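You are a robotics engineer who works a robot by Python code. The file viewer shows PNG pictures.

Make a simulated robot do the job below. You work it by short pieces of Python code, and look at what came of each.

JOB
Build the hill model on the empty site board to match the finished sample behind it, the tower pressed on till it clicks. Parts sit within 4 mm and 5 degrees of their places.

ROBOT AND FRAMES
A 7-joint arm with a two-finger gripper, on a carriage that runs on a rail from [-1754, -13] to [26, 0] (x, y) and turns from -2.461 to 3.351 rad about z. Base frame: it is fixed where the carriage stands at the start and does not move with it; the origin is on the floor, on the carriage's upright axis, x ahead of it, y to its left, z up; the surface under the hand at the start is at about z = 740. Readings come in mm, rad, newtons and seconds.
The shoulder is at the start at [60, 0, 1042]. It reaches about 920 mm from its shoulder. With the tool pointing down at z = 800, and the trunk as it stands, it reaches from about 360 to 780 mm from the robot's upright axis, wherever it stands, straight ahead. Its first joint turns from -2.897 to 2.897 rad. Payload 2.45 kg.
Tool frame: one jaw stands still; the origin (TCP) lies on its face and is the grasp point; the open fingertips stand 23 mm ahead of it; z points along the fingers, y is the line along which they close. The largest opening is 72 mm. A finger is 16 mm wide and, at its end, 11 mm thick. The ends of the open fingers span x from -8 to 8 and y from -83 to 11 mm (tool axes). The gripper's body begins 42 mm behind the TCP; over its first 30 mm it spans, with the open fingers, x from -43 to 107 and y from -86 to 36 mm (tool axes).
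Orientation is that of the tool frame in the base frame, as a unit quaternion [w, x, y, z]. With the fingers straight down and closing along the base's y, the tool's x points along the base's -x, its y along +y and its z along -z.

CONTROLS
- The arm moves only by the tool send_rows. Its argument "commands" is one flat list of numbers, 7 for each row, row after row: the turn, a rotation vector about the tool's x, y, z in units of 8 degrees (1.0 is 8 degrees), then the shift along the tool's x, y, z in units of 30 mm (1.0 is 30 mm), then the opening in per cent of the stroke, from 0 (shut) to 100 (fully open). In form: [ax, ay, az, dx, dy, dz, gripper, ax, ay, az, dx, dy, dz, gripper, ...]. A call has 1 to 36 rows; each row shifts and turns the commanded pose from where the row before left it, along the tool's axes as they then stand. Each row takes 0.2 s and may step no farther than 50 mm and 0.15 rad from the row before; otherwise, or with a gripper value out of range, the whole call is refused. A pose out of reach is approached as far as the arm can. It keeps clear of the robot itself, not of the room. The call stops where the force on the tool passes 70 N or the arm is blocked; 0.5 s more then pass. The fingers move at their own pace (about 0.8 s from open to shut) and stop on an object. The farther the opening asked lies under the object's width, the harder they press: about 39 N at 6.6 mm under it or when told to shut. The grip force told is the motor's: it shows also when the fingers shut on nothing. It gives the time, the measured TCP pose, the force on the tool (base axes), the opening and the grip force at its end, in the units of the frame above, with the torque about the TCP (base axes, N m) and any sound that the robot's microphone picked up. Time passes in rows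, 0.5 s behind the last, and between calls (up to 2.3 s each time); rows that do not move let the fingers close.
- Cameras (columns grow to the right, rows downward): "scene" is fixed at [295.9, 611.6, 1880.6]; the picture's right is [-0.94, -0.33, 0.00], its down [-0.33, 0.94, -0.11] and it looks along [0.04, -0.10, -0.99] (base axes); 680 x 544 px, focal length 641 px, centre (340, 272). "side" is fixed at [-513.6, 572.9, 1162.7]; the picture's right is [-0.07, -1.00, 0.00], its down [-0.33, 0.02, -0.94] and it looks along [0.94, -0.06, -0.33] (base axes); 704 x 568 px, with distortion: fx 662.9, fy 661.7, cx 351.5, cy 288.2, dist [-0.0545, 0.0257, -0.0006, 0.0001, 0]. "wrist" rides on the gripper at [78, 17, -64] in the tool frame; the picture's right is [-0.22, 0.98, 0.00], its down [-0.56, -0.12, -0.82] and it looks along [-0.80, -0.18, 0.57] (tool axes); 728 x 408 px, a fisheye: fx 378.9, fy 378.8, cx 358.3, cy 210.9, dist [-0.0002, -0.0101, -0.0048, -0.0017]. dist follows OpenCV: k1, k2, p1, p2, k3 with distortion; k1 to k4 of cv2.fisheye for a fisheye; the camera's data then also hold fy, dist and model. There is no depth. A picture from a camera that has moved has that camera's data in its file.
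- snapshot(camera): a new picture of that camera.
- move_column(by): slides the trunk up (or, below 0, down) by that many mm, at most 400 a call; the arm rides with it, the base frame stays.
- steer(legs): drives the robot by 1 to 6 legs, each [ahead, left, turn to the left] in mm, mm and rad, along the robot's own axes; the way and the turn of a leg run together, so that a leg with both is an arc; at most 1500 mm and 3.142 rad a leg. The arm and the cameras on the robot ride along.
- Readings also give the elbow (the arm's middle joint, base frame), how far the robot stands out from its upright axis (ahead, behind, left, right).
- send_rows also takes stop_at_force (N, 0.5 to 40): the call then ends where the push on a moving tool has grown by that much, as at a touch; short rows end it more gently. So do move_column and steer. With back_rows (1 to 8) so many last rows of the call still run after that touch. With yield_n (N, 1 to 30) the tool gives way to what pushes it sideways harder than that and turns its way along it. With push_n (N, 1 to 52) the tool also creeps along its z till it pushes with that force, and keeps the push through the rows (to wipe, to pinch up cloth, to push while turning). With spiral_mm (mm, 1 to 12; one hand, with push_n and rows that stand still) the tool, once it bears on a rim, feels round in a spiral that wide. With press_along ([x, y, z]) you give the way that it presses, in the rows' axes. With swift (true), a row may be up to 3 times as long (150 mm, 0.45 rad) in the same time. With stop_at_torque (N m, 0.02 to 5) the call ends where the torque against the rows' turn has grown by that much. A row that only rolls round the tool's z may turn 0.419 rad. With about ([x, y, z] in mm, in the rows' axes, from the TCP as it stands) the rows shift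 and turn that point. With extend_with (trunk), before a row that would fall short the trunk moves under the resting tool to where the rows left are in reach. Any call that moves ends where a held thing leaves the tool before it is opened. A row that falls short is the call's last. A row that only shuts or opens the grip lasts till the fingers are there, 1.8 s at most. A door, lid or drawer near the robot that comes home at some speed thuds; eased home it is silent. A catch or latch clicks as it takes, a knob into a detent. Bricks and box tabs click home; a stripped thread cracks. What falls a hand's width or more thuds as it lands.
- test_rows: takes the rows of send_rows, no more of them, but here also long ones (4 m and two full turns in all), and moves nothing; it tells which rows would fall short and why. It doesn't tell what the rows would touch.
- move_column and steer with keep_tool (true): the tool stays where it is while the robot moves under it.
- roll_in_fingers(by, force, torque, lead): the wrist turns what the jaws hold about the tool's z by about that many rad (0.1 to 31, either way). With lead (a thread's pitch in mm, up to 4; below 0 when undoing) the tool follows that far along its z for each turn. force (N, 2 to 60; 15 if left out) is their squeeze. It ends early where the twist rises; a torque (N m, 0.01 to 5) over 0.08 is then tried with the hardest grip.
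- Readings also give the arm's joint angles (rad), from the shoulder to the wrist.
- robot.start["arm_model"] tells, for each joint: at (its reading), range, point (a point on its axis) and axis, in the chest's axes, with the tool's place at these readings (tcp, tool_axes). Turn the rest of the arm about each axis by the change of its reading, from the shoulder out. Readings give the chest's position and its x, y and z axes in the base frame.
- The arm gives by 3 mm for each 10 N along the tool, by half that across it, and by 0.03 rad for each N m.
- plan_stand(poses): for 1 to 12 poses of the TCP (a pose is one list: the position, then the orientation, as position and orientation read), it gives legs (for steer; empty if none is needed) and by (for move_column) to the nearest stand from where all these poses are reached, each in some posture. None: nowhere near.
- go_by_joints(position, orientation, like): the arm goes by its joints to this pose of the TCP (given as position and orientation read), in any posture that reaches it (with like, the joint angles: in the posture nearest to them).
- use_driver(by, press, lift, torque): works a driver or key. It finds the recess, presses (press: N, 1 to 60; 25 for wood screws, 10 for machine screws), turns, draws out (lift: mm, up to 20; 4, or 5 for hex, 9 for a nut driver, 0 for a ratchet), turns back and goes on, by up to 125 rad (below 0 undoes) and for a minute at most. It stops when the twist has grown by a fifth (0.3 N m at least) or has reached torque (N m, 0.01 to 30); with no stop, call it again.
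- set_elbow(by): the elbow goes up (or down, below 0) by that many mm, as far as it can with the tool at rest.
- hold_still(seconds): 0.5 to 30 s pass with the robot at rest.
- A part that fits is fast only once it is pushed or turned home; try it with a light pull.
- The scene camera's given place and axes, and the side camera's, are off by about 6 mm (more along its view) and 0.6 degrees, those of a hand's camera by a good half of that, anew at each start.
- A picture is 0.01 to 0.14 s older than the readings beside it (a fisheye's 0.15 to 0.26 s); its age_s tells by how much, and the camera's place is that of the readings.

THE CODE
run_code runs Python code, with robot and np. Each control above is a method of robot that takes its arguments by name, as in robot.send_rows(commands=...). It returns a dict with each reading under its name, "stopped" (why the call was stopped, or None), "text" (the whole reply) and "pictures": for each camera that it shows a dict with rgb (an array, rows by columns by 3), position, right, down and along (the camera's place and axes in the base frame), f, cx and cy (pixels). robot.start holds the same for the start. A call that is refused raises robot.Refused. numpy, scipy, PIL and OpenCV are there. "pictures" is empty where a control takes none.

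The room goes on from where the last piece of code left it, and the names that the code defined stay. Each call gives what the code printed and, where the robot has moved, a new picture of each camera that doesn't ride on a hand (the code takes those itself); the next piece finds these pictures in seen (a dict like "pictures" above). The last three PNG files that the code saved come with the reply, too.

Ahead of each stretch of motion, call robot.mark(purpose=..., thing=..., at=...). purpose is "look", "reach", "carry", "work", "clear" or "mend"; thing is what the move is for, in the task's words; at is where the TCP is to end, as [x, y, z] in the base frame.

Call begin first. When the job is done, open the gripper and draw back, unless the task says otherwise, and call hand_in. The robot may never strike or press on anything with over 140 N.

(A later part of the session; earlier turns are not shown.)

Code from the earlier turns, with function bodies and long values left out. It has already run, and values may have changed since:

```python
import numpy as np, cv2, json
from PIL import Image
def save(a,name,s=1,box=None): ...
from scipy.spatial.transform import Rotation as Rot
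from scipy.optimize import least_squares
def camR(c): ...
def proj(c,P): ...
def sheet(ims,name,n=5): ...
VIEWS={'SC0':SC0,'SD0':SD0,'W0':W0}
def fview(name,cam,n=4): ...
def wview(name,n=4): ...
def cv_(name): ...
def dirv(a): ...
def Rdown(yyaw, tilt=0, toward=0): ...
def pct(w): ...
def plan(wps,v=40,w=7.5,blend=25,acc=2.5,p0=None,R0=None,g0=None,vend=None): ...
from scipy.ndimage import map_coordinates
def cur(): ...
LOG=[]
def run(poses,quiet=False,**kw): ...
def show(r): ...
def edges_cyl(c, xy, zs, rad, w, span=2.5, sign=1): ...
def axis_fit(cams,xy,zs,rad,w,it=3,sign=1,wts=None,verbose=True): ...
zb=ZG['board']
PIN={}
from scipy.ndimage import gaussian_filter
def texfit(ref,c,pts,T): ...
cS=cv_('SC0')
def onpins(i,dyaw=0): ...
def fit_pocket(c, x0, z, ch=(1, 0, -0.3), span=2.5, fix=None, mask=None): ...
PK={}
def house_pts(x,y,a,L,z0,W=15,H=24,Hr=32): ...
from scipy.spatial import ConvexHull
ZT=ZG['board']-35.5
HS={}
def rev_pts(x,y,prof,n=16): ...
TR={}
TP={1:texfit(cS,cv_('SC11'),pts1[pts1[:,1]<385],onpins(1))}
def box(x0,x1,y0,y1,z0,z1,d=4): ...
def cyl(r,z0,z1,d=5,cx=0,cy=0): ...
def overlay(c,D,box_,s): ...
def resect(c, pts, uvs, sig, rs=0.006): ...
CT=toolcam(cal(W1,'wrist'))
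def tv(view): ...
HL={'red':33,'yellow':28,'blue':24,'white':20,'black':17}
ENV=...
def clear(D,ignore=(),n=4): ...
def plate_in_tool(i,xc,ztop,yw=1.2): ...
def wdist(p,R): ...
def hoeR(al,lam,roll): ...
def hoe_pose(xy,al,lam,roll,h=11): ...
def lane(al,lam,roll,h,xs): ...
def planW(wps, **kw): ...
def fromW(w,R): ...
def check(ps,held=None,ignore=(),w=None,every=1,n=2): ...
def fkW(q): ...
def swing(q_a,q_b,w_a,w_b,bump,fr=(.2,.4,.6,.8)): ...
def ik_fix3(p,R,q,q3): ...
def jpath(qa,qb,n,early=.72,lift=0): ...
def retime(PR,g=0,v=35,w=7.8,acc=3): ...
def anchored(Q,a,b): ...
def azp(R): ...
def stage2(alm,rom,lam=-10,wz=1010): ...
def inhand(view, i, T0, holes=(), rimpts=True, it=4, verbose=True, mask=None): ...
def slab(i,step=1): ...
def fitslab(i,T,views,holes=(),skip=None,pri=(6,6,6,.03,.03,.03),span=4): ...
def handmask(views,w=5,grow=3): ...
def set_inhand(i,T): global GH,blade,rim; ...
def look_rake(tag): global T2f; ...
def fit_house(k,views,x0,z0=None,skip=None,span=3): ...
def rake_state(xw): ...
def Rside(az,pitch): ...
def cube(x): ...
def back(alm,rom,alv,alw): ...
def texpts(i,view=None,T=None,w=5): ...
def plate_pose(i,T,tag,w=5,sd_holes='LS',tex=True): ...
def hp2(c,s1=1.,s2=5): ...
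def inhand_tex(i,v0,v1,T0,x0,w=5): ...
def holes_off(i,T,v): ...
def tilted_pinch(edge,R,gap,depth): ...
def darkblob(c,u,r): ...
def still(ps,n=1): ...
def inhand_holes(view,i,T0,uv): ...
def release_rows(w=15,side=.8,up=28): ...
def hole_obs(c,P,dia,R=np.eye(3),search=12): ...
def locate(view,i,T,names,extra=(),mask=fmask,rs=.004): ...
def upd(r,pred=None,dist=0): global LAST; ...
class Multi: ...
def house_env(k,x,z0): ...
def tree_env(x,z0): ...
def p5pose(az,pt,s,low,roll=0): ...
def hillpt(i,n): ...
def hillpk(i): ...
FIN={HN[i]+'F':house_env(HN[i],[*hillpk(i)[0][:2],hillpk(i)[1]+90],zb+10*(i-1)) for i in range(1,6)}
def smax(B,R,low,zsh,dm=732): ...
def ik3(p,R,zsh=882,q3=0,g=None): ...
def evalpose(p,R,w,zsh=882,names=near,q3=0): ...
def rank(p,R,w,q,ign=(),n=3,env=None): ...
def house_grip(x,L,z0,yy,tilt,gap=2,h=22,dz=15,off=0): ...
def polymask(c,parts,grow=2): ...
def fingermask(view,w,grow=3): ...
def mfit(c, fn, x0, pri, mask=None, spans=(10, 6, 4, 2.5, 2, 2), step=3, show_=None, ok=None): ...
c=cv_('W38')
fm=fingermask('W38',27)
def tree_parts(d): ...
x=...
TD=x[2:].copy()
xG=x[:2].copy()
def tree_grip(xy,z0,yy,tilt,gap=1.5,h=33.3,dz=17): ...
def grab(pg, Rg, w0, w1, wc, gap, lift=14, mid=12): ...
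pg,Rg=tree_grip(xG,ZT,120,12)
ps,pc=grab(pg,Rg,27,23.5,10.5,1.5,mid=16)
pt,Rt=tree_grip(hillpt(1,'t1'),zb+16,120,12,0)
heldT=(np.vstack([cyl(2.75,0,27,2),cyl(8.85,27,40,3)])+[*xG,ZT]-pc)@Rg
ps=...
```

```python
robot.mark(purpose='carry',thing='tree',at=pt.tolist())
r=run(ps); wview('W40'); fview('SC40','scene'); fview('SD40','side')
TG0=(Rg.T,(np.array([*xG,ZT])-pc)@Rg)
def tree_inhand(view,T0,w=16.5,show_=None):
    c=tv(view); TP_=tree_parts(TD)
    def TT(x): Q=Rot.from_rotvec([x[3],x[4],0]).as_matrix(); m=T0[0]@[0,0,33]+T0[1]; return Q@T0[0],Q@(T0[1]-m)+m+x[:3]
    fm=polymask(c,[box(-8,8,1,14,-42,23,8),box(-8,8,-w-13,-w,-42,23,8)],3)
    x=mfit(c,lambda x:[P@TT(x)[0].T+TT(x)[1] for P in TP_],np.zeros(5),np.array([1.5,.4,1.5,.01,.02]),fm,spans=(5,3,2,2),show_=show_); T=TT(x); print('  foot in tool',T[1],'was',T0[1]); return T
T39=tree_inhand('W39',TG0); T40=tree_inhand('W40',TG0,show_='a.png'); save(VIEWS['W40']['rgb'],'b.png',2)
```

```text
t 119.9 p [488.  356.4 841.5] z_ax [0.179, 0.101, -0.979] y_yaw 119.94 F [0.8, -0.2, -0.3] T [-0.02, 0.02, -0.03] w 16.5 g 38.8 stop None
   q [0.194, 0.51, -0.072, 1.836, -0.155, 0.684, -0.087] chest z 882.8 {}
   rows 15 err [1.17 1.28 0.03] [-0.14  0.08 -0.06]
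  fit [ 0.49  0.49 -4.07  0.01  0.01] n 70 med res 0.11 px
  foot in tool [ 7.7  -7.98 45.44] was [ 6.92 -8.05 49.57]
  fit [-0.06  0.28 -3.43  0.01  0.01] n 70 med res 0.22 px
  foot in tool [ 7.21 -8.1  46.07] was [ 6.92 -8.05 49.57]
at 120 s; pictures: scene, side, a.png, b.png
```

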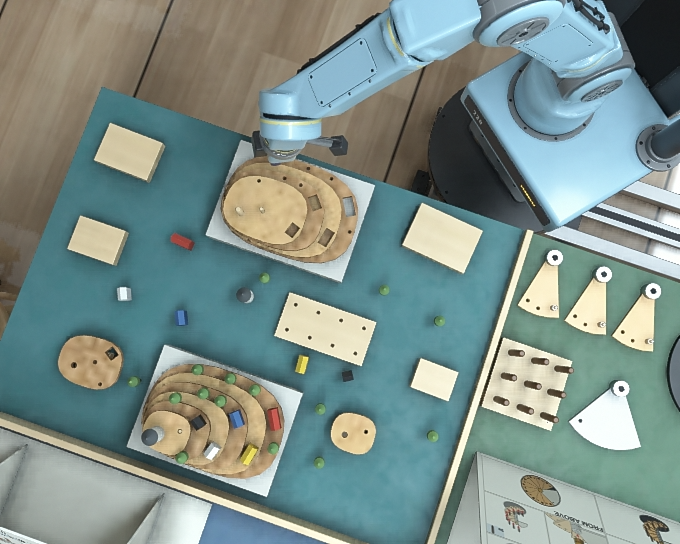

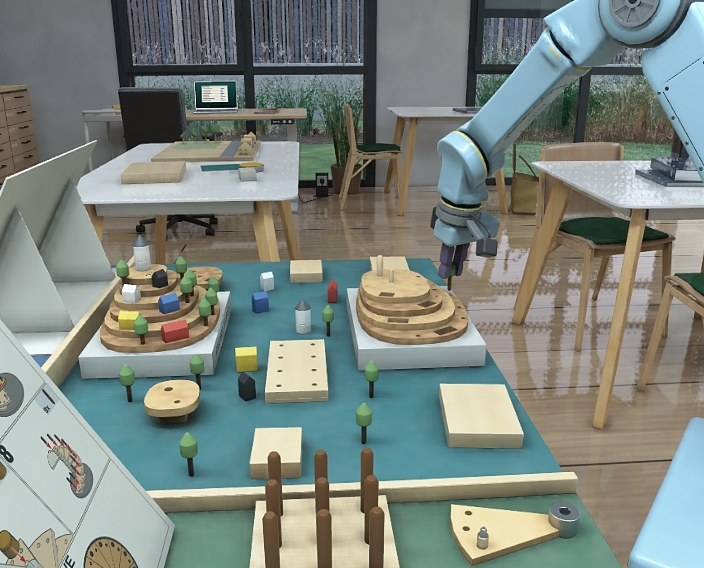

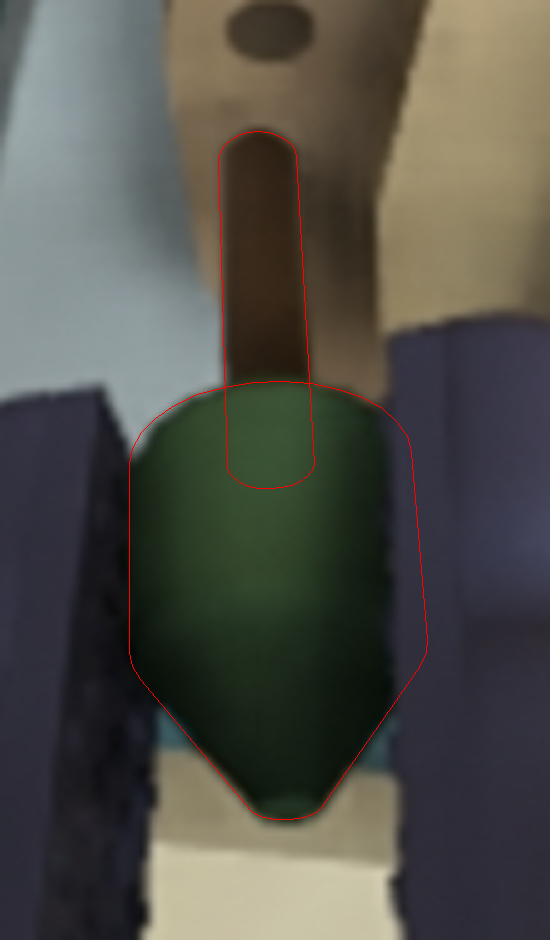

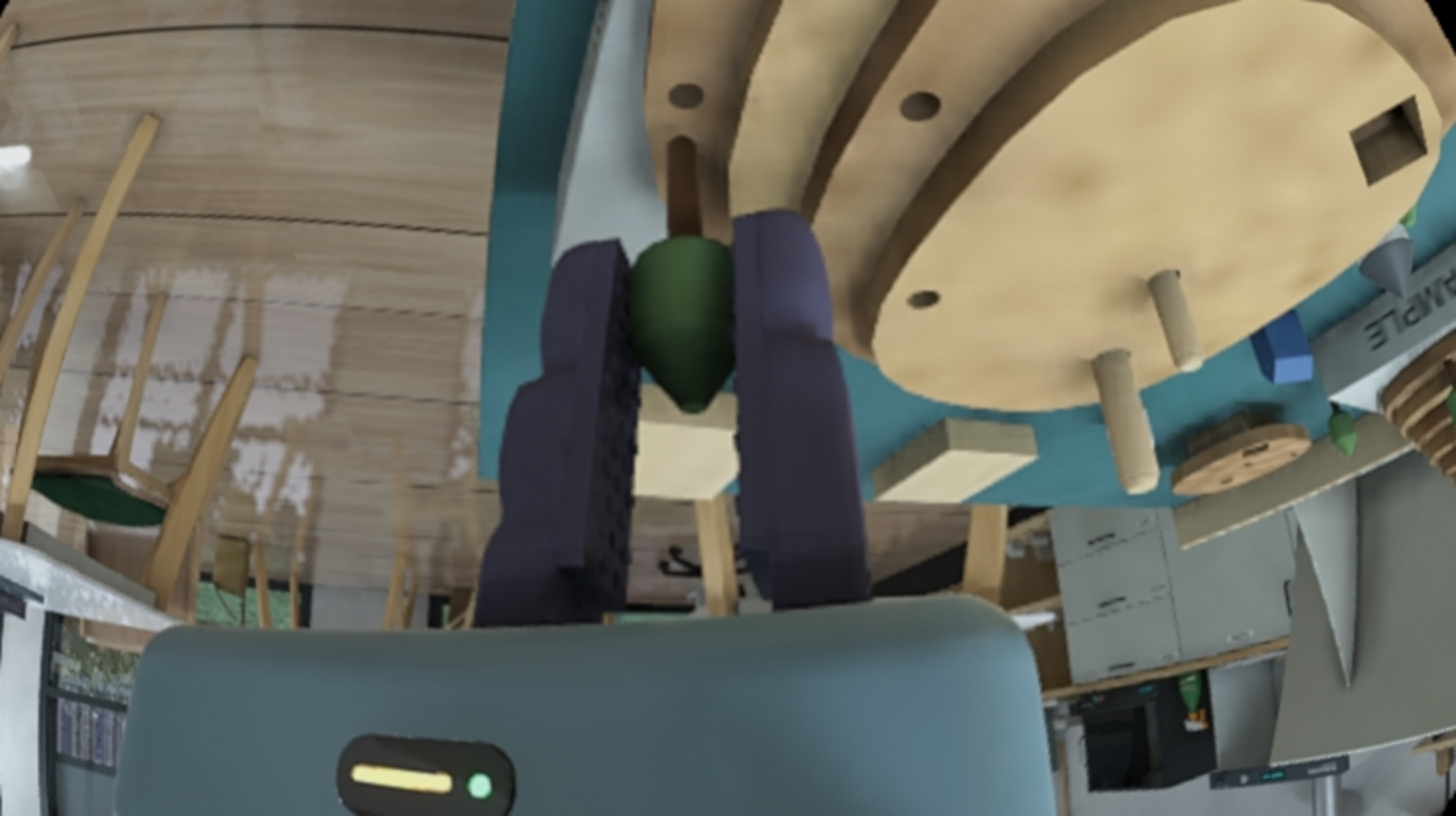

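```python
c=cv_('W40'); p,R=cur(); print('cam in tool',(np.array(c['position'])-p)@R,CT['position'],(camR(c)@R-camR(CT)).round(4))
P=np.array([hillpt(1,'t1'),hillpt(3,'t2'),hillpt(4,'t')]); U=np.array([hole_obs(c,p_,6.3) for p_ in P]); print(U-proj(c,P))
pk=np.array([*hillpk(4)[0][:2],PK[4][2],PK[4][3],hillpk(4)[1]])
dx,c2=resect(c,P,U,[.5]*3,.006)
xl=axis_fit([c2],PIN['pinL'][:2],[np.arange(822,842,2.)],4.5,(1,0,0),verbose=False); print('pinL',xl-PIN['pinL'][:2])
# the tree from both views before lifting
c38=cv_('W38'); c39=cv_('W39'); fm9=polymask(tv('W39'),[box(-8,8,1,14,-42,23,8),box(-8,8,-29.5,-16.5,-42,23,8)],3)
for z in (-2,0,2,4):
    a=mfit(c38,lambda x:[P_+[x[0],x[1],ZT+z] for P_ in tree_parts(x[2:])],np.array([*xG,*TD]),np.array([8,8,.5,1,2,2,2,.5]),fingermask('W38',27),spans=(6,4,2,2))
    b=mfit(c39,lambda x:[P_+[x[0],x[1],ZT+z] for P_ in tree_parts(x[2:])],np.array([*xG,*TD]),np.array([8,8,.5,1,2,2,2,.5]),fm9,spans=(8,6,4,2,2))
    print(z,'along x',(b-a)[:2]@dirv(210)[:2],'along y',(b-a)[:2]@dirv(120)[:2])
print(VIEWS['W38']['tp'],VIEWS['W39']['tp'])
save(VIEWS['SD40']['rgb'],'b.png',10,(410,240,490,320))
```

```text
cam in tool [ 81.09  14.91 -66.23] [ 81.1   14.92 -66.23] [[ 0.  0.  0.]
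 [-0.  0.  0.]
 [ 0.  0.  0.]]
[[  2.31  -9.13]
 [  3.75 -10.15]
 [  3.61  -8.29]]
  hand off by [ 2.97 -0.18  1.85] [ 0.1  -0.11 -0.06] res [0.1, 0.1, 0.0, -0.2, -0.2, 0.2]
pinL [-0.08  0.06]
  fit [573.93 589.21   2.78   9.    27.01  40.68  50.63   2.26] n 88 med res 0.11 px
Traceback (most recent call last):
  File "code94", line 10, in <module>
    b=mfit(c39,lambda x:[P_+[x[0],x[1],ZT+z] for P_ in tree_parts(x[2:])],np.array([*xG,*TD]),np.array([8,8,.5,1,2,2,2,.5]),fm9,spans=(8,6,4,2,2))
  File "code90", line 26, in mfit
    x=least_squares(lambda x:np.append(res(x)*Wt/.5,(x-x0)/pri),x,loss='soft_l1').x
      ~~~~~~~~~~~~~^^^^^^^^^^^^^^^^^^^^^^^^^^^^^^^^^^^^^^^^^^^^^^^^^^^^^^^^^^^^^^
  File "code90", line 26, in <lambda>
    x=least_squares(lambda x:np.append(res(x)*Wt/.5,(x-x0)/pri),x,loss='soft_l1').x
                                       ~~~^^^
  File "code90", line 25, in res
    ps_=fn(x); off=np.cumsum([0]+[len(P) for P in ps_])[K]; P=np.vstack(ps_); return ((proj(c,P[A_+off]*(1-F)+P[B_+off]*F)-U)*N).sum(1)
                                                                                              ~^^^^^^^^
IndexError: index 43 is out of bounds for axis 0 with size 36
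at 120 s; pictures: none, as the robot has not moved
```

```python
w=wview('W41'); c=cv_('W41'); print(np.array([hole_obs(c,p_,6.3) for p_ in P])-U, w.get('age_s'))
def tree_parts(d): rt,rc,h0,h1,h2,r2=np.abs(d)+1e-3; return [rev_pts(0,0,[(rt,0),(rt,h0)],24),rev_pts(0,0,[(rc,h0),(rc,h1),(r2,h2)],32)]
for z in (-3,0,3):
    a=mfit(c38,lambda x:[P_+[x[0],x[1],ZT+z] for P_ in tree_parts(x[2:])],np.array([*(xG-dirv(210)[:2]*-.8*z),*TD]),np.array([8,8,.5,1,2,2,2,.5]),fingermask('W38',27),spans=(4,3,2,2))
    b=mfit(c39,lambda x:[P_+[x[0],x[1],ZT+z] for P_ in tree_parts(x[2:])],np.array([*(xG+dirv(210)[:2]*(.9*z-4)),*TD]),np.array([8,8,.1,.3,1,1,1,.2]),fm9,spans=(4,3,2,2))
    print(z,'along x',(b-a)[:2]@dirv(210)[:2],'along y',(b-a)[:2]@dirv(120)[:2])
print(VIEWS['W38']['tp'],VIEWS['W39']['tp'],VIEWS['W38'].get('age_s'),VIEWS['W39'].get('age_s'))
save(VIEWS['SD40']['rgb'],'b.png',10,(410,240,490,320))
```

```text
[[-0.   -0.01]
 [-0.01 -0.  ]
 [ 0.   -0.  ]] 0.198
  fit [574.69 589.45   2.8    9.08  27.22  41.01  51.03   2.28] n 88 med res 0.11 px
  fit [578.46 589.83   2.87   8.79  27.77  42.56  52.69   3.03] n 72 med res 0.30 px
-3 along x -3.460490532765988 along y -1.5571890897766034
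  fit [572.42 588.73   2.73   8.86  26.58  40.04  49.83   2.21] n 88 med res 0.11 px
  fit [575.41 588.85   2.85   8.86  27.31  41.89  52.18   2.08] n 72 med res 0.41 px
0 along x -2.650400591781822 along y -1.3916081226050678
  fit [570.15 588.02   2.66   8.64  25.93  39.07  48.62   2.15] n 88 med res 0.11 px
  fit [572.38 587.94   2.76   8.84  26.7   41.47  50.56   2.06] n 69 med res 0.39 px
3 along x -1.8903620915842703 along y -1.1908971872214185
[568.87 593.62 813.7 ] [565.55 593.61 789.68] 0.218 0.217
at 120 s; pictures: b.png
```

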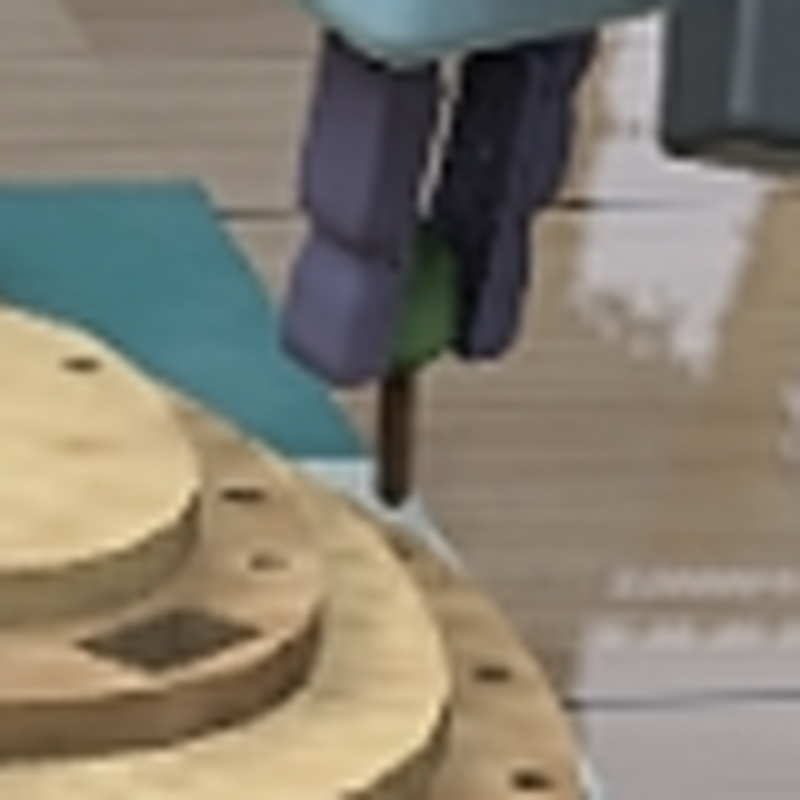

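```python
TD=np.array([2.73,8.86,26.6,40.1,50,2.2])
def true_hand(dx): p,R=cur(); return p+dx[:3],Rot.from_rotvec(dx[3:]).as_matrix()@R
def foot_side(sd,F,up=np.array([0,0,1.]),span=3):
    # where the trunk's lower end is in the side picture, against where F projects
    c=cv_(sd); g=gaussian_filter(c['rgb'].astype(float).sum(2),.5); v=F-np.array(c['position']); v[2]=0; v/=np.linalg.norm(v)
    n,lat,dia=edges_cyl(c,F[:2],F[2]+np.arange(4,16,1.),2.7,(-1,-1,-1)); F2=F+np.append(n,0)*lat
    s=np.arange(-7,7,.05); uv=proj(c,F2-v*2.3+s[:,None]*up); d=-np.gradient(map_coordinates(g,[uv[:,1],uv[:,0]],order=3)); w=np.clip(d-.5*d.max(),0,None)
    return n,lat,(w*s).sum()/w.sum()
T40=tree_inhand('W40',(TG0[0],TG0[1]+[0,0,-3]))
ph_,Rh_=true_hand(dx); F=ph_+Rh_@T40[1]; print('foot',F,'hole',hillpt(1,'t1'),'axis',Rh_@T40[0][:,2],foot_side('SD40',F))
sd=cv_('SD40'); print('side check of holes',[(darkblob(sd,proj(sd,hillpt(*k))[0],3)-proj(sd,hillpt(*k))[0]).round(2) for k in((1,'t2'),(1,'t3'),(3,'t2'),(4,'t'))])
```

```text
fit [ 0.12  0.4  -0.67  0.01  0.01] n 70 med res 0.28 px
  foot in tool [ 7.36 -8.08 45.83] was [ 6.92 -8.05 46.57]
foot [496.23 349.49 796.98] hole [493.77 350.18 785.62] axis [0.   0.02 1.  ] (array([0.22, 0.98]), np.float64(0.44274823574103794), np.float64(-3.2279912725685884))
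side check of holes [array([-3.03,  2.85]), array([ 0.3 , -0.48]), array([0.82, 0.29]), array([ 2.21, -5.55])]
at 120 s; pictures: none, as the robot has not moved
```

```python
fview('SD41','side',12); sd=cv_('SD41')
Dd={'t%d'%k:P_@(Rh_@T40[0]).T+F for k,P_ in enumerate(tree_parts(TD))}
for k in((1,'t1'),(1,'t2'),(1,'t3'),(3,'t2'),(3,'t1'),(4,'t')): Dd[k]=rev_pts(*hillpt(*k)[:2],[(3.15,hillpt(*k)[2])])
Dd['f']=box(-8,8,0,11,10,23)@Rh_.T+ph_; Dd['m']=box(-8,8,-27.5,-16.5,10,23)@Rh_.T+ph_
Image.fromarray(overlay(sd,Dd,np.array([410,250,475,325]),16)).save('a.png')
```

```text
at 120 s; pictures: a.png
```

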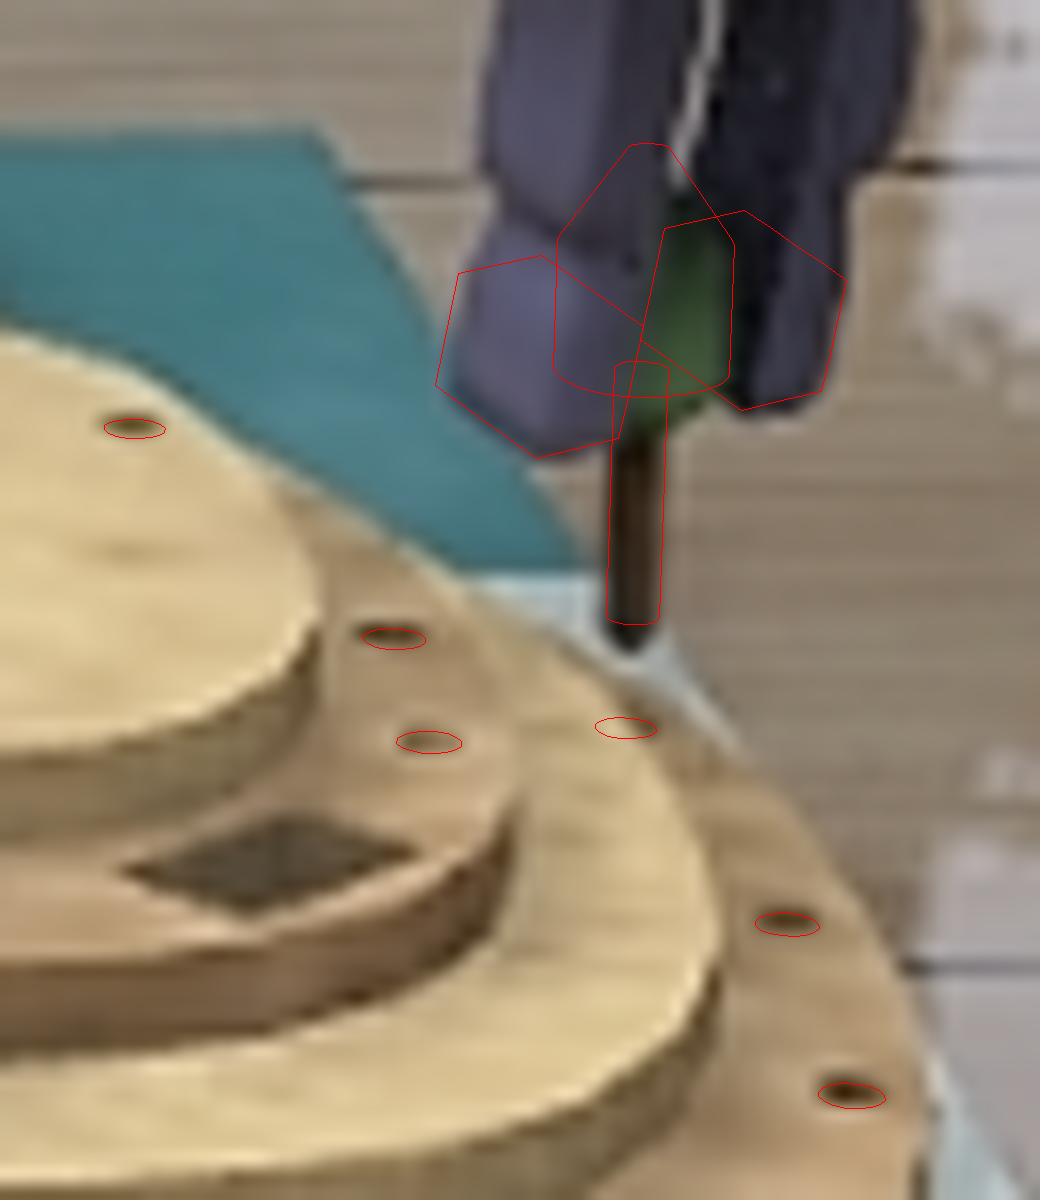

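```python
fview('SD42','side',30); sd=cv_('SD42'); ims=[]
for k in 'CBA':
    u=proj(sd,[*TR[k][:2],766])[0].astype(int); b=np.array([u[0]-14,u[1]-28,u[0]+14,u[1]+28])
    x=mfit(sd,lambda x:[P_+[x[0],x[1],ZT] for P_ in tree_parts(TD)],TR[k][:2],np.array([3,3.]),spans=(2,1.5,1.5),step=1.5)
    ims.append(overlay(sd,dict(enumerate([P_+[*x,ZT] for P_ in tree_parts(TD)])),b,16))
sheet(ims,'a.png',3); save(VIEWS['W38']['rgb'],'b.png',12,(615,130,675,210))
```

```text
fit [ 87.17 706.91] n 81 med res 0.11 px
  fit [137.99 519.24] n 77 med res 0.15 px
  fit [245.09 500.69] n 75 med res 0.19 px
at 120 s; pictures: a.png, b.png
```

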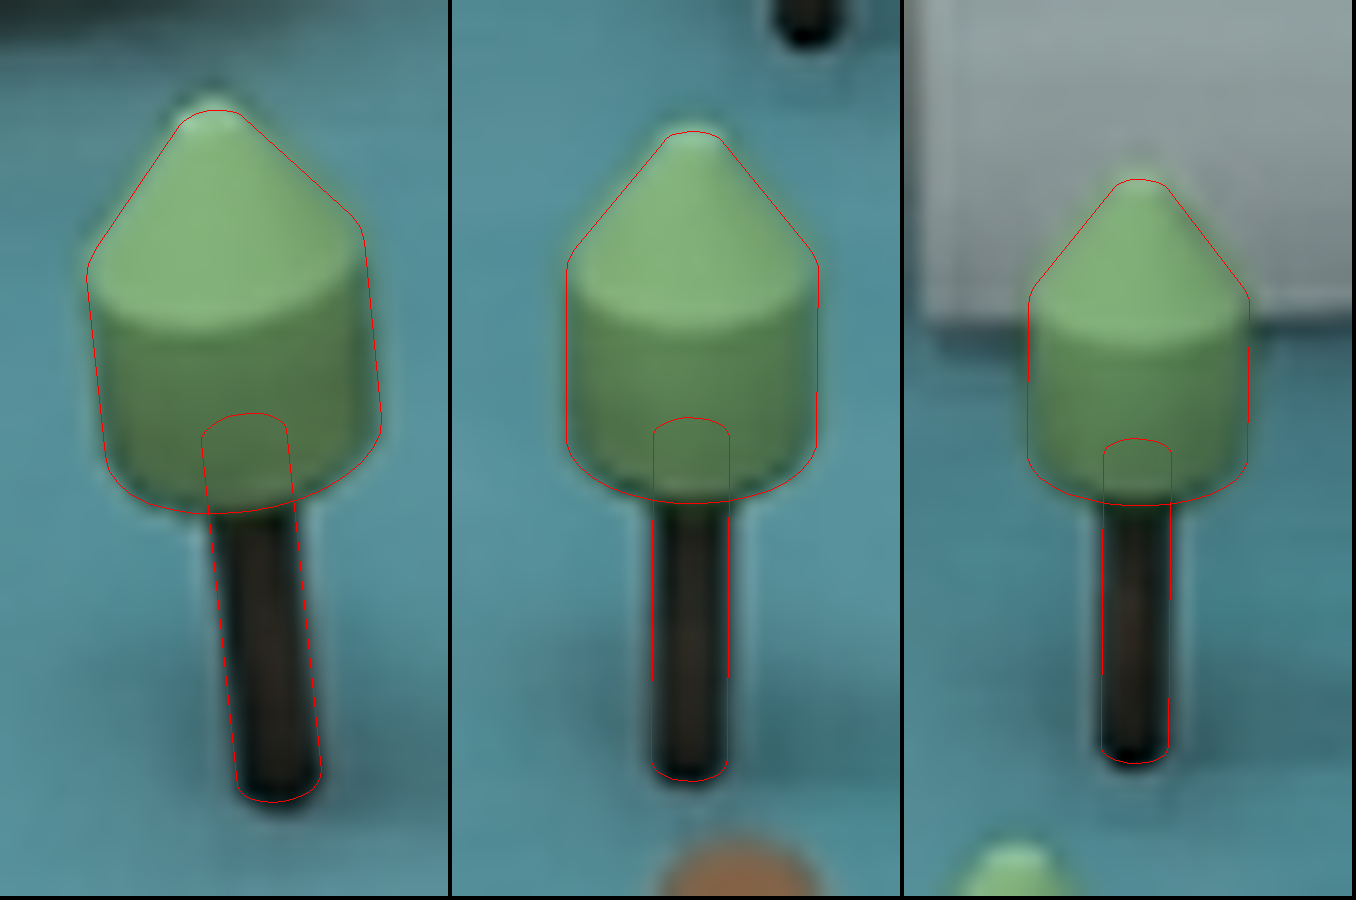

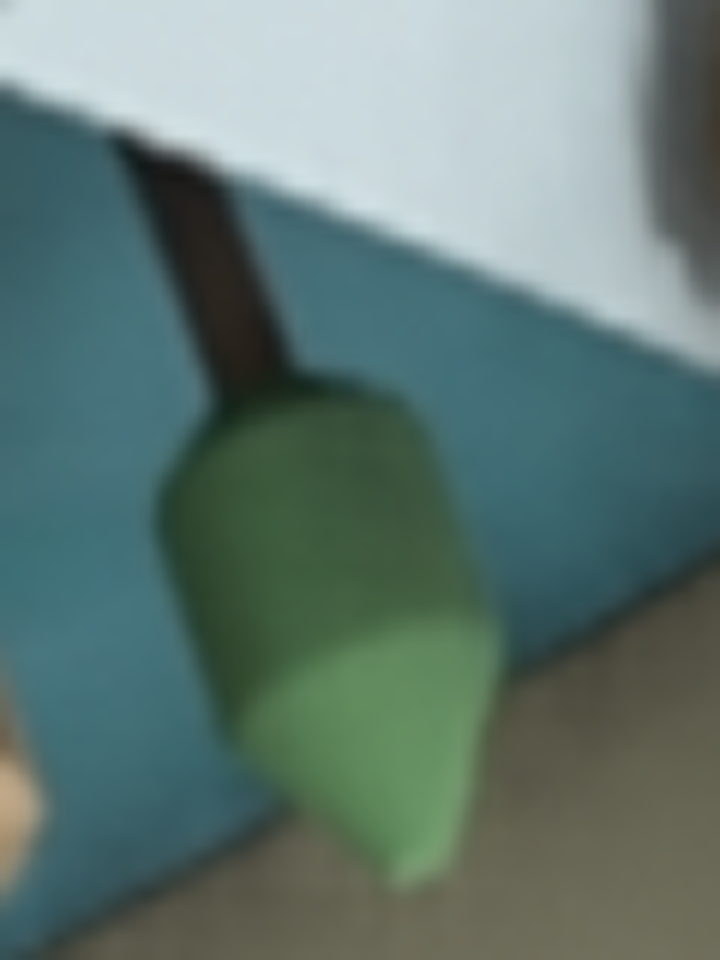

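```python
TD=np.array([2.8,9.03,27.1,40.9,51,2.25])
r=robot.hold_still(seconds=.5); show(r); wview('W42'); c=cv_('W42'); U2=np.array([hole_obs(c,p_,6.3) for p_ in P]); print(U2-U)
dx,c2=resect(c,P,U2,[.5]*3,.006); T40=tree_inhand('W42',(TG0[0],TG0[1]+[-1,0,-2]))
ph_,Rh_=true_hand(dx); F=ph_+Rh_@T40[1]; fview('SD43','side',8); print('foot',F,'hole',hillpt(1,'t1'),'axis',Rh_@T40[0][:,2],foot_side('SD43',F))
```

```text
t 120.4 p [487.9 356.5 841.6] z_ax [0.179, 0.101, -0.979] y_yaw 119.94 F [-0.2, 0.2, -0.3] T [0.05, -0.02, 0.02] w 16.5 g 39.1 stop None
   q [0.194, 0.51, -0.072, 1.836, -0.155, 0.686, -0.087] chest z 882.8 {'mean force': [0.21, 0.25, -0.13]}
[[-1.39  4.83]
 [-0.07  5.84]
 [-0.47  5.77]]
  hand off by [ 2.65  0.29 -0.59] [ 0.09 -0.13 -0.01] res [0.2, 0.1, -0.0, -0.2, -0.1, 0.1]
  fit [-0.27 -0.04  0.46  0.01  0.01] n 70 med res 0.31 px
  foot in tool [ 5.91 -8.54 47.98] was [ 5.92 -8.05 47.57]
foot [497.77 350.49 792.74] hole [493.77 350.18 785.62] axis [-0.    0.01  1.  ] (array([0.22, 0.98]), np.float64(-0.6432579273787813), np.float64(0.319402489827212))
at 120 s; pictures: scene, side
```

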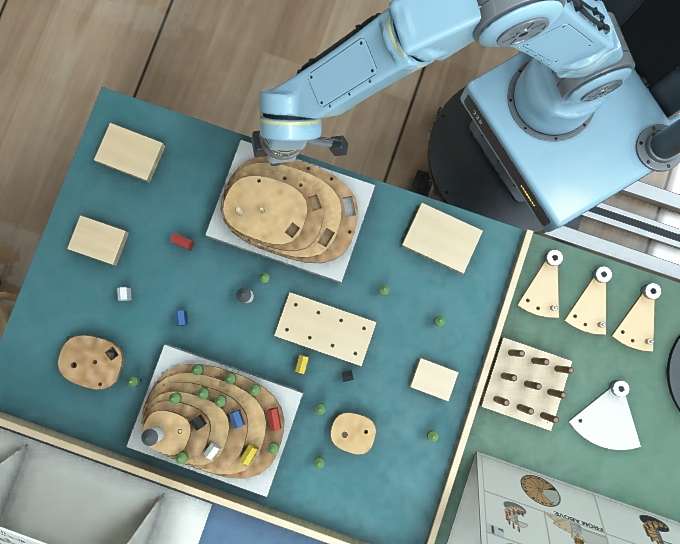

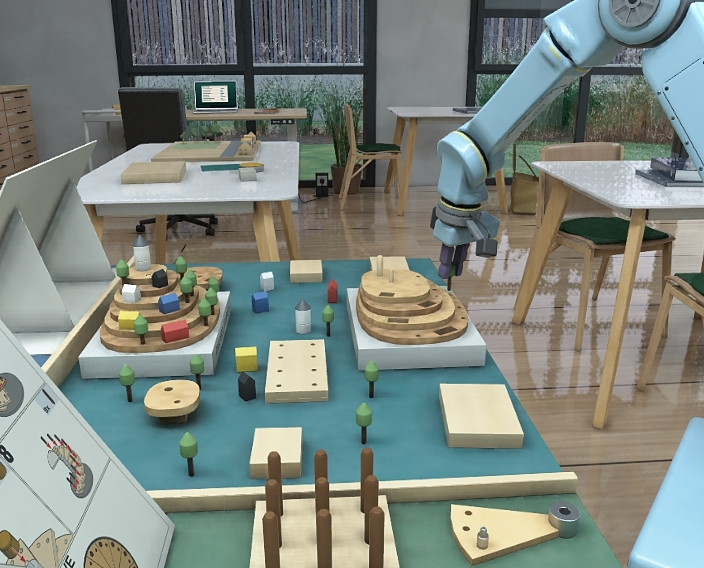

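```python
def look(tag,fixed=True):
    r=robot.hold_still(seconds=.5); wview('W%s'%tag)
    if fixed: fview('SC%s'%tag,'scene'); fview('SD%s'%tag,'side',8)
    return r
def insert_tree(F,hole,g=pct(10.5),deep=9.6):
    p,R=cur(); d=hole-F; a=p+[d[0],d[1],d[2]+2.5]; b=p+d-[0,0,deep]
    robot.mark(purpose='carry',thing='tree',at=b.tolist())
    ps=[(p+(a-p)*[.7,.7,.4],R,g),(a,R,g)]+[(a+(b-a)*f,R,g) for f in(.15,.35,.6,.85,1)]
    r=run(ps,stop_at_force=4); print('   short by',r['position'][2]-b[2]); return r
r=insert_tree(F-[0,.25,0],hillpt(1,'t1')); wview('W43'); save(VIEWS['W43']['rgb'],'a.png',4,(250,0,470,200))
```

```text
t 122.0 p [481.1 355.9 835.2] z_ax [0.179, 0.101, -0.979] y_yaw 119.94 F [-0.3, -0.9, 0.2] T [0.04, 0.0, 0.04] w 16.5 g 38.8 stop stopped in row 5: the force on the tool changed by as much as was asked; the commanded pose now lies on the row's line, as far along as the tool got
   q [0.187, 0.511, -0.073, 1.862, -0.147, 0.653, -0.072] chest z 882.7 {'stopped in row 5': "the force on the tool changed by as much as was asked; the commanded pose now lies on the row's line, as far along as the tool got"}
   rows 7 err [-2.04  0.51 10.44] [-0.1   0.06 -0.05]
   short by 10.443803112309752
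at 122 s; pictures: scene, side, a.png
```

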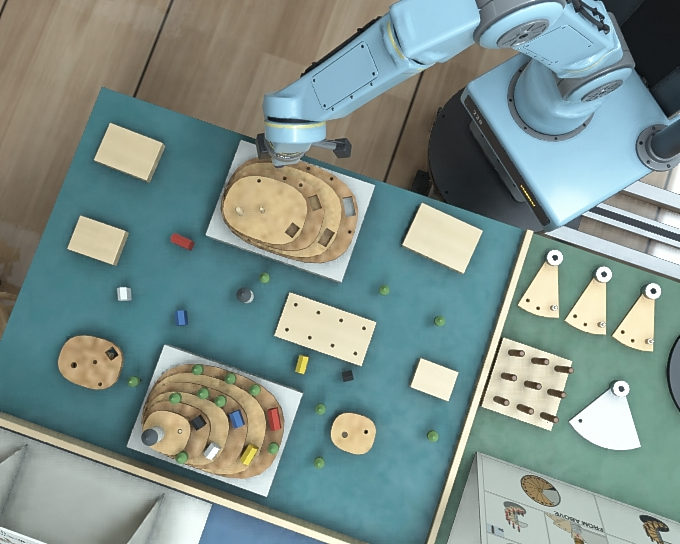

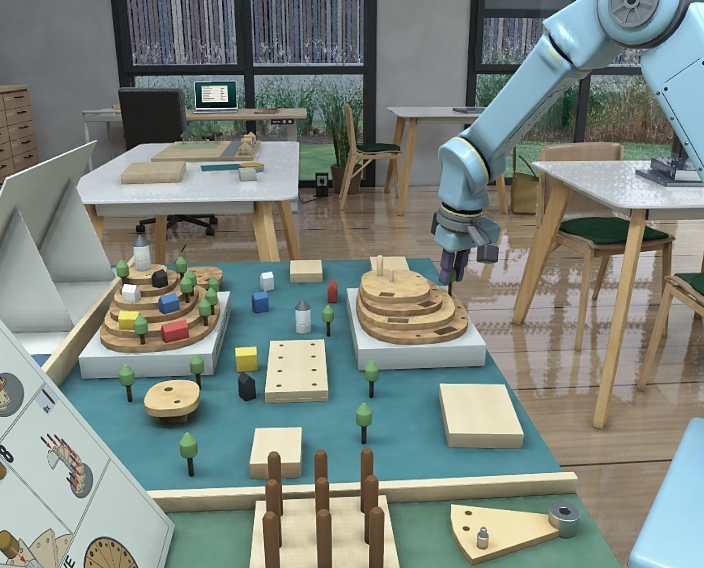

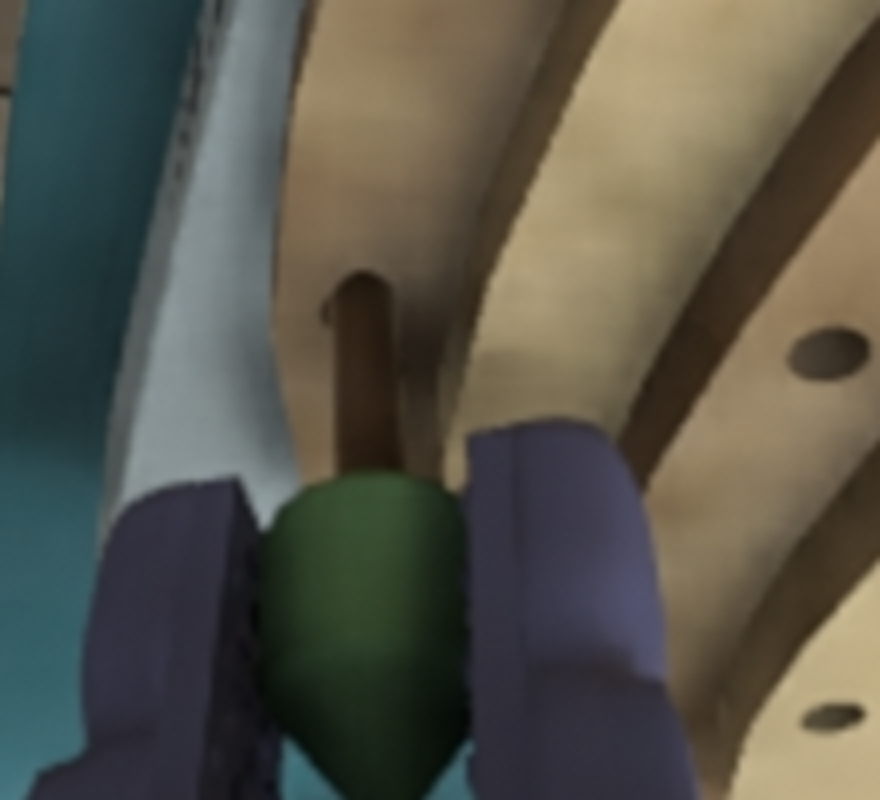

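```python
print('prev true',ph_)
look(44); c=cv_('W44'); P2=np.array([hillpt(3,'t2'),hillpt(4,'t')]); U2=np.array([hole_obs(c,p_,6.3) for p_ in P2]); 
dx2,c2=resect(c,P2,U2,[.3]*2,.002)
pkx=fit_pocket(c2,pk,hillpk(4)[0][2],span=2.5,fix=True); print(pkx-pk)
T44=tree_inhand('W44',T40); ph2,Rh2=true_hand(dx2); F2=ph2+Rh2@T44[1]; print('hand',ph2,'foot',F2,'hole',hillpt(1,'t1'),foot_side('SD44',F2))
Image.fromarray(overlay(c2,{'h':rev_pts(*hillpt(1,'t1')[:2],[(3.15,785.6)]),'f':rev_pts(*F2[:2],[(2.8,F2[2])])},np.array([315,50,365,100]),16)).save('a.png')
print([(l[1]['position'],l[0][0].round(1).tolist()) for l in LOG[-3:]])
```

```text
prev true [489.79 355.75 840.89]
  hand off by [ 2.58 -1.1  -1.72] [-0.01 -0.    0.01] res [-0.0, 0.0, 0.0, -0.0]
[-0.19 -1.11  0.08  0.04 -0.02]
  fit [-0.05 -0.06  0.02  0.    0.  ] n 70 med res 0.38 px
  foot in tool [ 5.99 -8.61 47.97] was [ 5.91 -8.54 47.98]
hand [483.68 354.8  833.48] foot [491.48 349.27 785.31] hole [493.77 350.18 785.62] (array([0.22, 0.98]), np.float64(0.35972950367037115), np.float64(1.996637936216178))
[([566.4, 592.4, 788.6], [565.3, 593.9, 790.0]), ([488.0, 356.4, 841.5], [486.8, 355.1, 841.5]), ([481.1, 355.9, 835.2], [483.1, 355.4, 824.8])]
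at 122 s; pictures: scene, side, a.png
```

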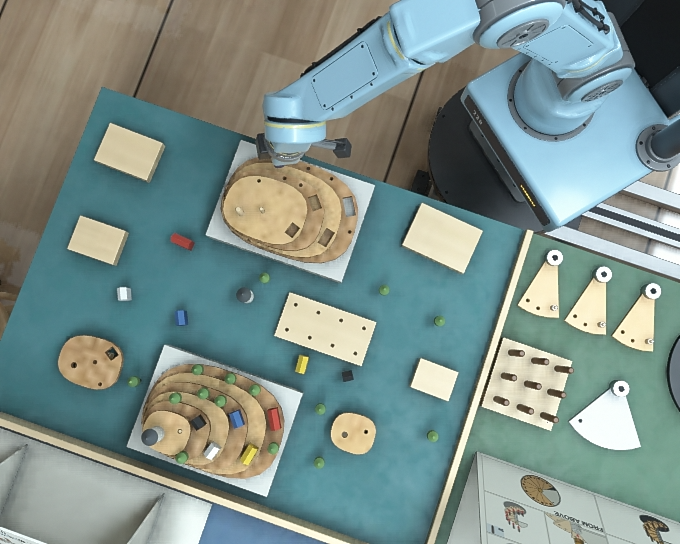

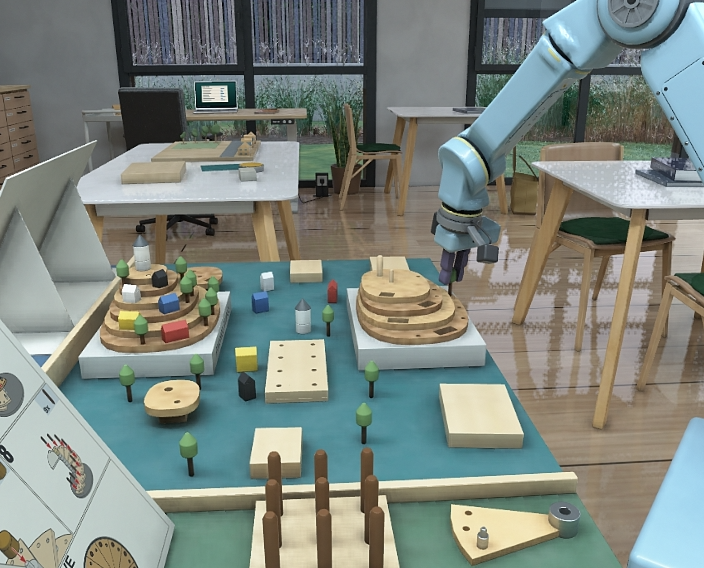

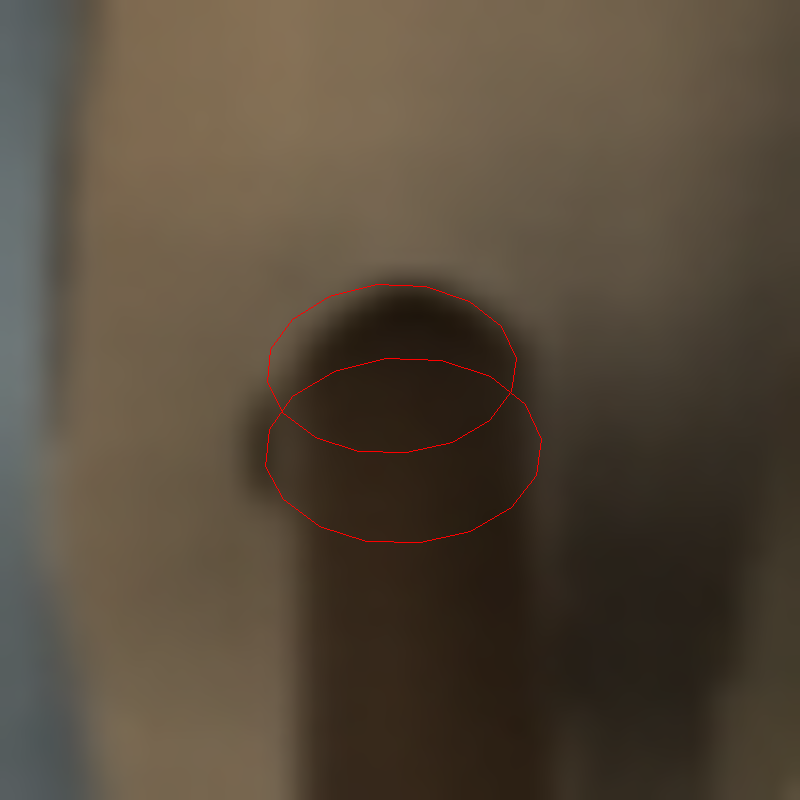

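```python
def feel(g,push=6,sp=3,down=(0,0,-1.)):
    p,R=cur(); r=run([(p,R,g)],push_n=push,spiral_mm=sp,press_along=[float(v) for v in R.T@np.array(down)]); print(r['text'][:500]); return r
p,R=cur(); robot.mark(purpose='work',thing='tree',at=(p+[2.6,.2,-10]).tolist())
r=run([(p+[1.3,.1,1.2],R,pct(10.5)),(p+[2.6,.2,1.0],R,pct(10.5))])
r=feel(pct(10.5)); wview('W45'); save(VIEWS['W45']['rgb'],'a.png',4,(250,0,470,200))
```

```text
t 123.2 p [485.2 354.8 835.4] z_ax [0.179, 0.101, -0.979] y_yaw 119.94 F [1.5, 0.7, -1.2] T [0.02, -0.02, -0.01] w 16.5 g 39.5 stop None
   q [0.19, 0.513, -0.072, 1.855, -0.148, 0.66, -0.077] chest z 882.8 {}
   rows 2 err [ 1.5 -1.3 -0.8] [0. 0. 0.]
t 133.4 p [489.  356.8 824.4] z_ax [0.177, 0.098, -0.979] y_yaw 120.64 F [-0.9, 1.1, 0.6] T [0.07, -0.01, 0.02] w 16.5 g 39.5 stop stopped in row 1: it sank and bears again, or is held from two sides; the commanded pose is now the measured one
   q [0.194, 0.541, -0.072, 1.845, -0.147, 0.642, -0.082] chest z 882.7 {'mean force': [-0.1, -0.2, 4.6], 'the tool went since the first touch': [4.8, 0.8, -0.3], 'stopped in row 1': 'it sank and bears again, or is held from two sides; the commanded pose is now the measured one'}
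   rows 1 err [  4.54   1.36 -11.39] [-0.31  0.01  0.7 ]
time_s: 133.4
position: [489.0, 356.8, 824.4]
orientation: [0.099, -0.263, 0.959, 0.024]
contact_force: [-0.9, 1.1, 0.6]
mean force: [-0.1, -0.2, 4.6]
torque: [0.07, -0.01, 0.02]
width: 16.5
grasp_force: 39.5
joint angles: [0.194, 0.541, -0.072, 1.845, -0.147, 0.642, -0.082]
elbow: [252.0, 198.2, 1212.6]
joints allow a turn about the tool's z of: [5.061, -3.665]
the tool went since the first touch: [4.8, 0.8, -0.3]
trunk travel left (down, up): [-366.0, 224.0]
robot x, y, heading: [19.3, -2.4, 0
at 133 s; pictures: scene, side, a.png
```

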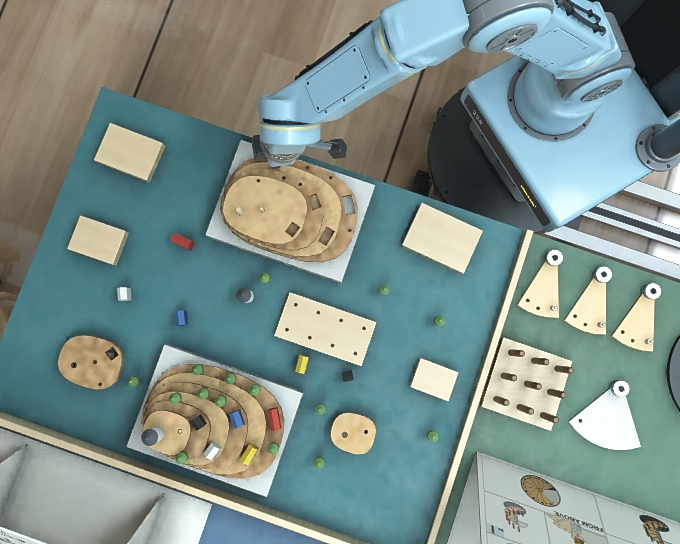

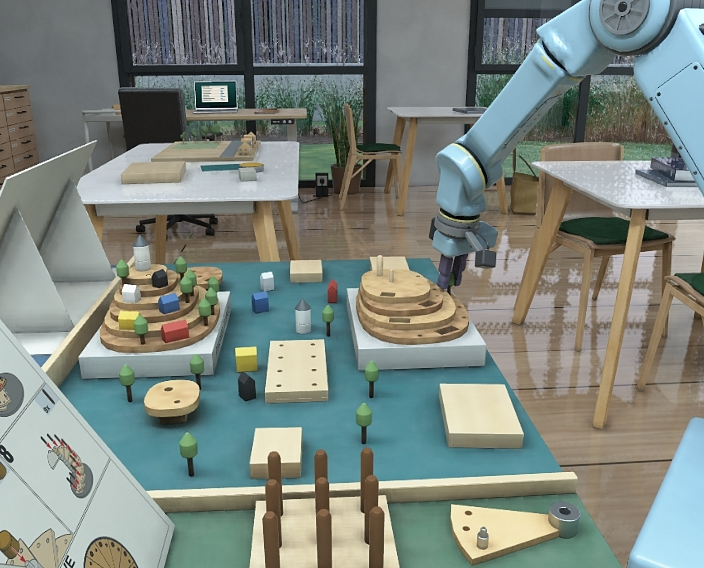

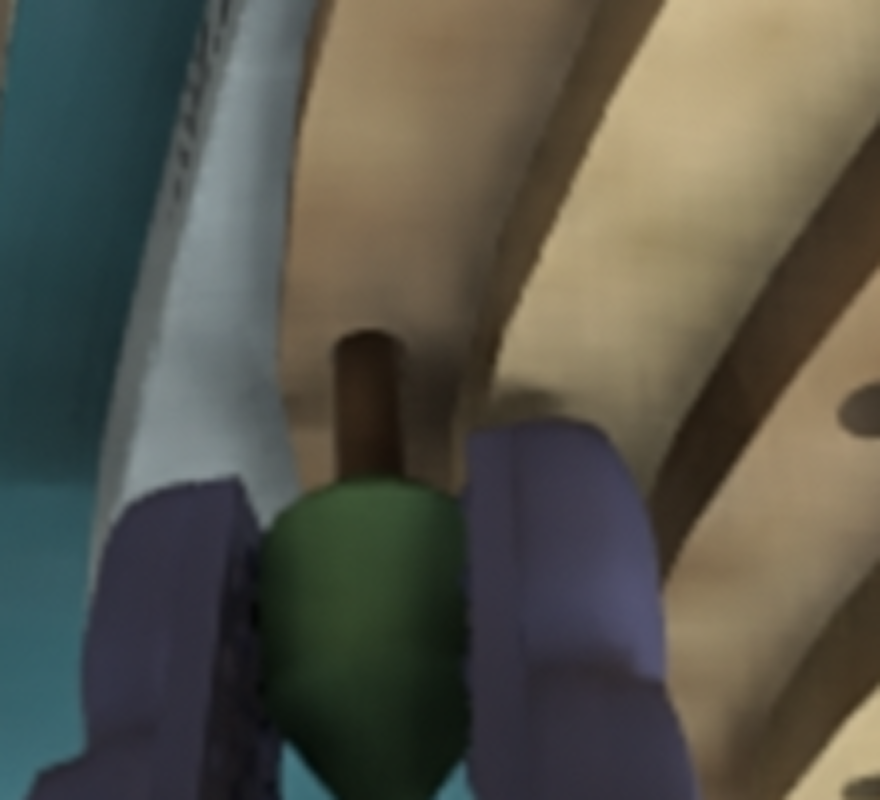

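```python
ENV['p1t1']=FIN['p1t1']; ENV.pop('tG')
def house_grip(x,L,z0,yy,tilt,gap=2,h=25,dz=15,off=0):
    R=Rdown(yy,abs(tilt),yy-90*np.sign(tilt or 1)); return np.array([x[0],x[1],z0+h])-R[:,2]*dz+R[:,1]*(L/2+gap-1.1)+R[:,0]*off,R
c3,n3=hillpk(3)
for h,off in((25,0),(27,0),(27,3)):
  for yy in (n3+90,n3-90):
    p,R=house_grip(c3,24,zb+20,yy,25,0,h,off=off); q,e=ik3(p,R,g=[0,.6,0,1.8,0,.6,np.radians(100-yy)]); print(h,off,round(yy),q.round(2)[3:],rank(p,R,30,q,n=4))
pg,Rg=house_grip(HS['blue'][:2]+[-1.4,2],24,ZT,115.8,25,2.5,27); ph=pg+[0,0,23]
def letgo(w,side=1.5,up=30):
    p,R=cur(); p1=p+R[:,1]*side
    return [(p+R[:,1]*side*.3,R,pct(w-3.5)),(p1,R,pct(w))],p1
rel,p1=letgo(25); R=cur()[1]
ps=rel+plan([(p1+[0,0,32],R,pct(25),14),([530,395,885],R,pct(28)),([558,520,885],Rdown(118,18,28),pct(34)),(ph+[-3,-6,35],Rg,pct(34)),(ph,Rg,pct(34),14)],p0=p1,R0=R,g0=pct(25),blend=[10,35,40,18])
check(ps,every=2); print(len(ps))
```

```text
25 0 130 [ 2.12 -0.4   0.23  0.42] [(4.4, 'fix', 'h3'), (4.4, 'mov', 'h3'), (4.8, 'mov', 'h4'), (5.5, 'fix', 'h4')]
25 0 -50 [ 1.51 -0.45  1.62  2.72] [(-0.3, 'cam', 'pinL'), (4.4, 'fix', 'h3'), (4.4, 'mov', 'h3'), (6.5, 'fix', 'h4')]
27 0 130 [ 2.12 -0.39  0.24  0.41] [(5.6, 'mov', 'h4'), (6.2, 'fix', 'h4'), (6.4, 'fix', 'h3'), (6.4, 'mov', 'h3')]
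27 0 -50 [ 1.5  -0.46  1.63  2.72] [(1.5, 'cam', 'pinL'), (6.4, 'fix', 'h3'), (6.4, 'mov', 'h3'), (7.3, 'fix', 'h4')]
27 3 130 [ 2.13 -0.41  0.23  0.43] [(5.1, 'fix', 'h3'), (5.1, 'mov', 'h3'), (7.5, 'mov', 'h4'), (8.0, 'fix', 'h4')]
27 3 -50 [ 1.49 -0.46  1.63  2.71] [(-0.2, 'cam', 'pinL'), (4.4, 'fix', 'h4'), (5.1, 'fix', 'h3'), (5.1, 'mov', 'h3')]
0 [489. 357. 824.] d 507 [ 0.19  0.54 -0.07  1.85 -0.15  0.65 -0.08  0.  ] [(-0.3, 'fix', 'p1t1'), (1.3, 'fix', 'h3')]
2 [488. 358. 835.] d 509 [ 0.19  0.52 -0.07  1.84 -0.16  0.68 -0.09  0.  ] [(0.7, 'fix', 'p1t1'), (6.5, 'mov', 'p1t1')]
4 [493. 362. 859.] d 522 [ 0.19  0.5  -0.08  1.79 -0.18  0.76 -0.11  0.  ] [(11.3, 'fix', 'p1t1'), (14.8, 'mov', 'p1t1')]
6 [529. 403. 883.] d 578 [ 0.17  0.58 -0.08  1.55 -0.23  0.93 -0.14  0.  ] [(42.9, 'fix', 'h4'), (44.6, 'fix', 'pinL')]
8 [548. 475. 885.] d 626 [ 0.08  0.7  -0.1   1.32 -0.26  0.99 -0.04  0.  ] [(29.9, 'fix', 'pinL')]
10 [555. 547. 876.] d 668 [-0.    0.85 -0.14  1.08 -0.29  1.05  0.05  0.  ] []
12 [549. 619. 854.] d 703 [-0.09  1.02 -0.18  0.81 -0.33  1.13  0.14  0.  ] []
14 [545. 666. 835.] d 728 [-0.12  1.2  -0.21  0.48 -0.37  1.28  0.16  0.  ] [(36.8, 'fix', 'blue'), (38.2, 'mov', 'blue')]
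16 [546. 674. 812.] d 731 [-0.12  1.27 -0.21  0.4  -0.37  1.29  0.17  0.  ] [(13.3, 'fix', 'blue'), (14.6, 'mov', 'blue')]
17 [547. 675. 804.] d 732 [-0.12  1.28 -0.21  0.39 -0.37  1.29  0.17  0.  ] [(5.8, 'fix', 'blue'), (7.6, 'mov', 'blue')]
18
at 133 s; pictures: none, as the robot has not moved
```

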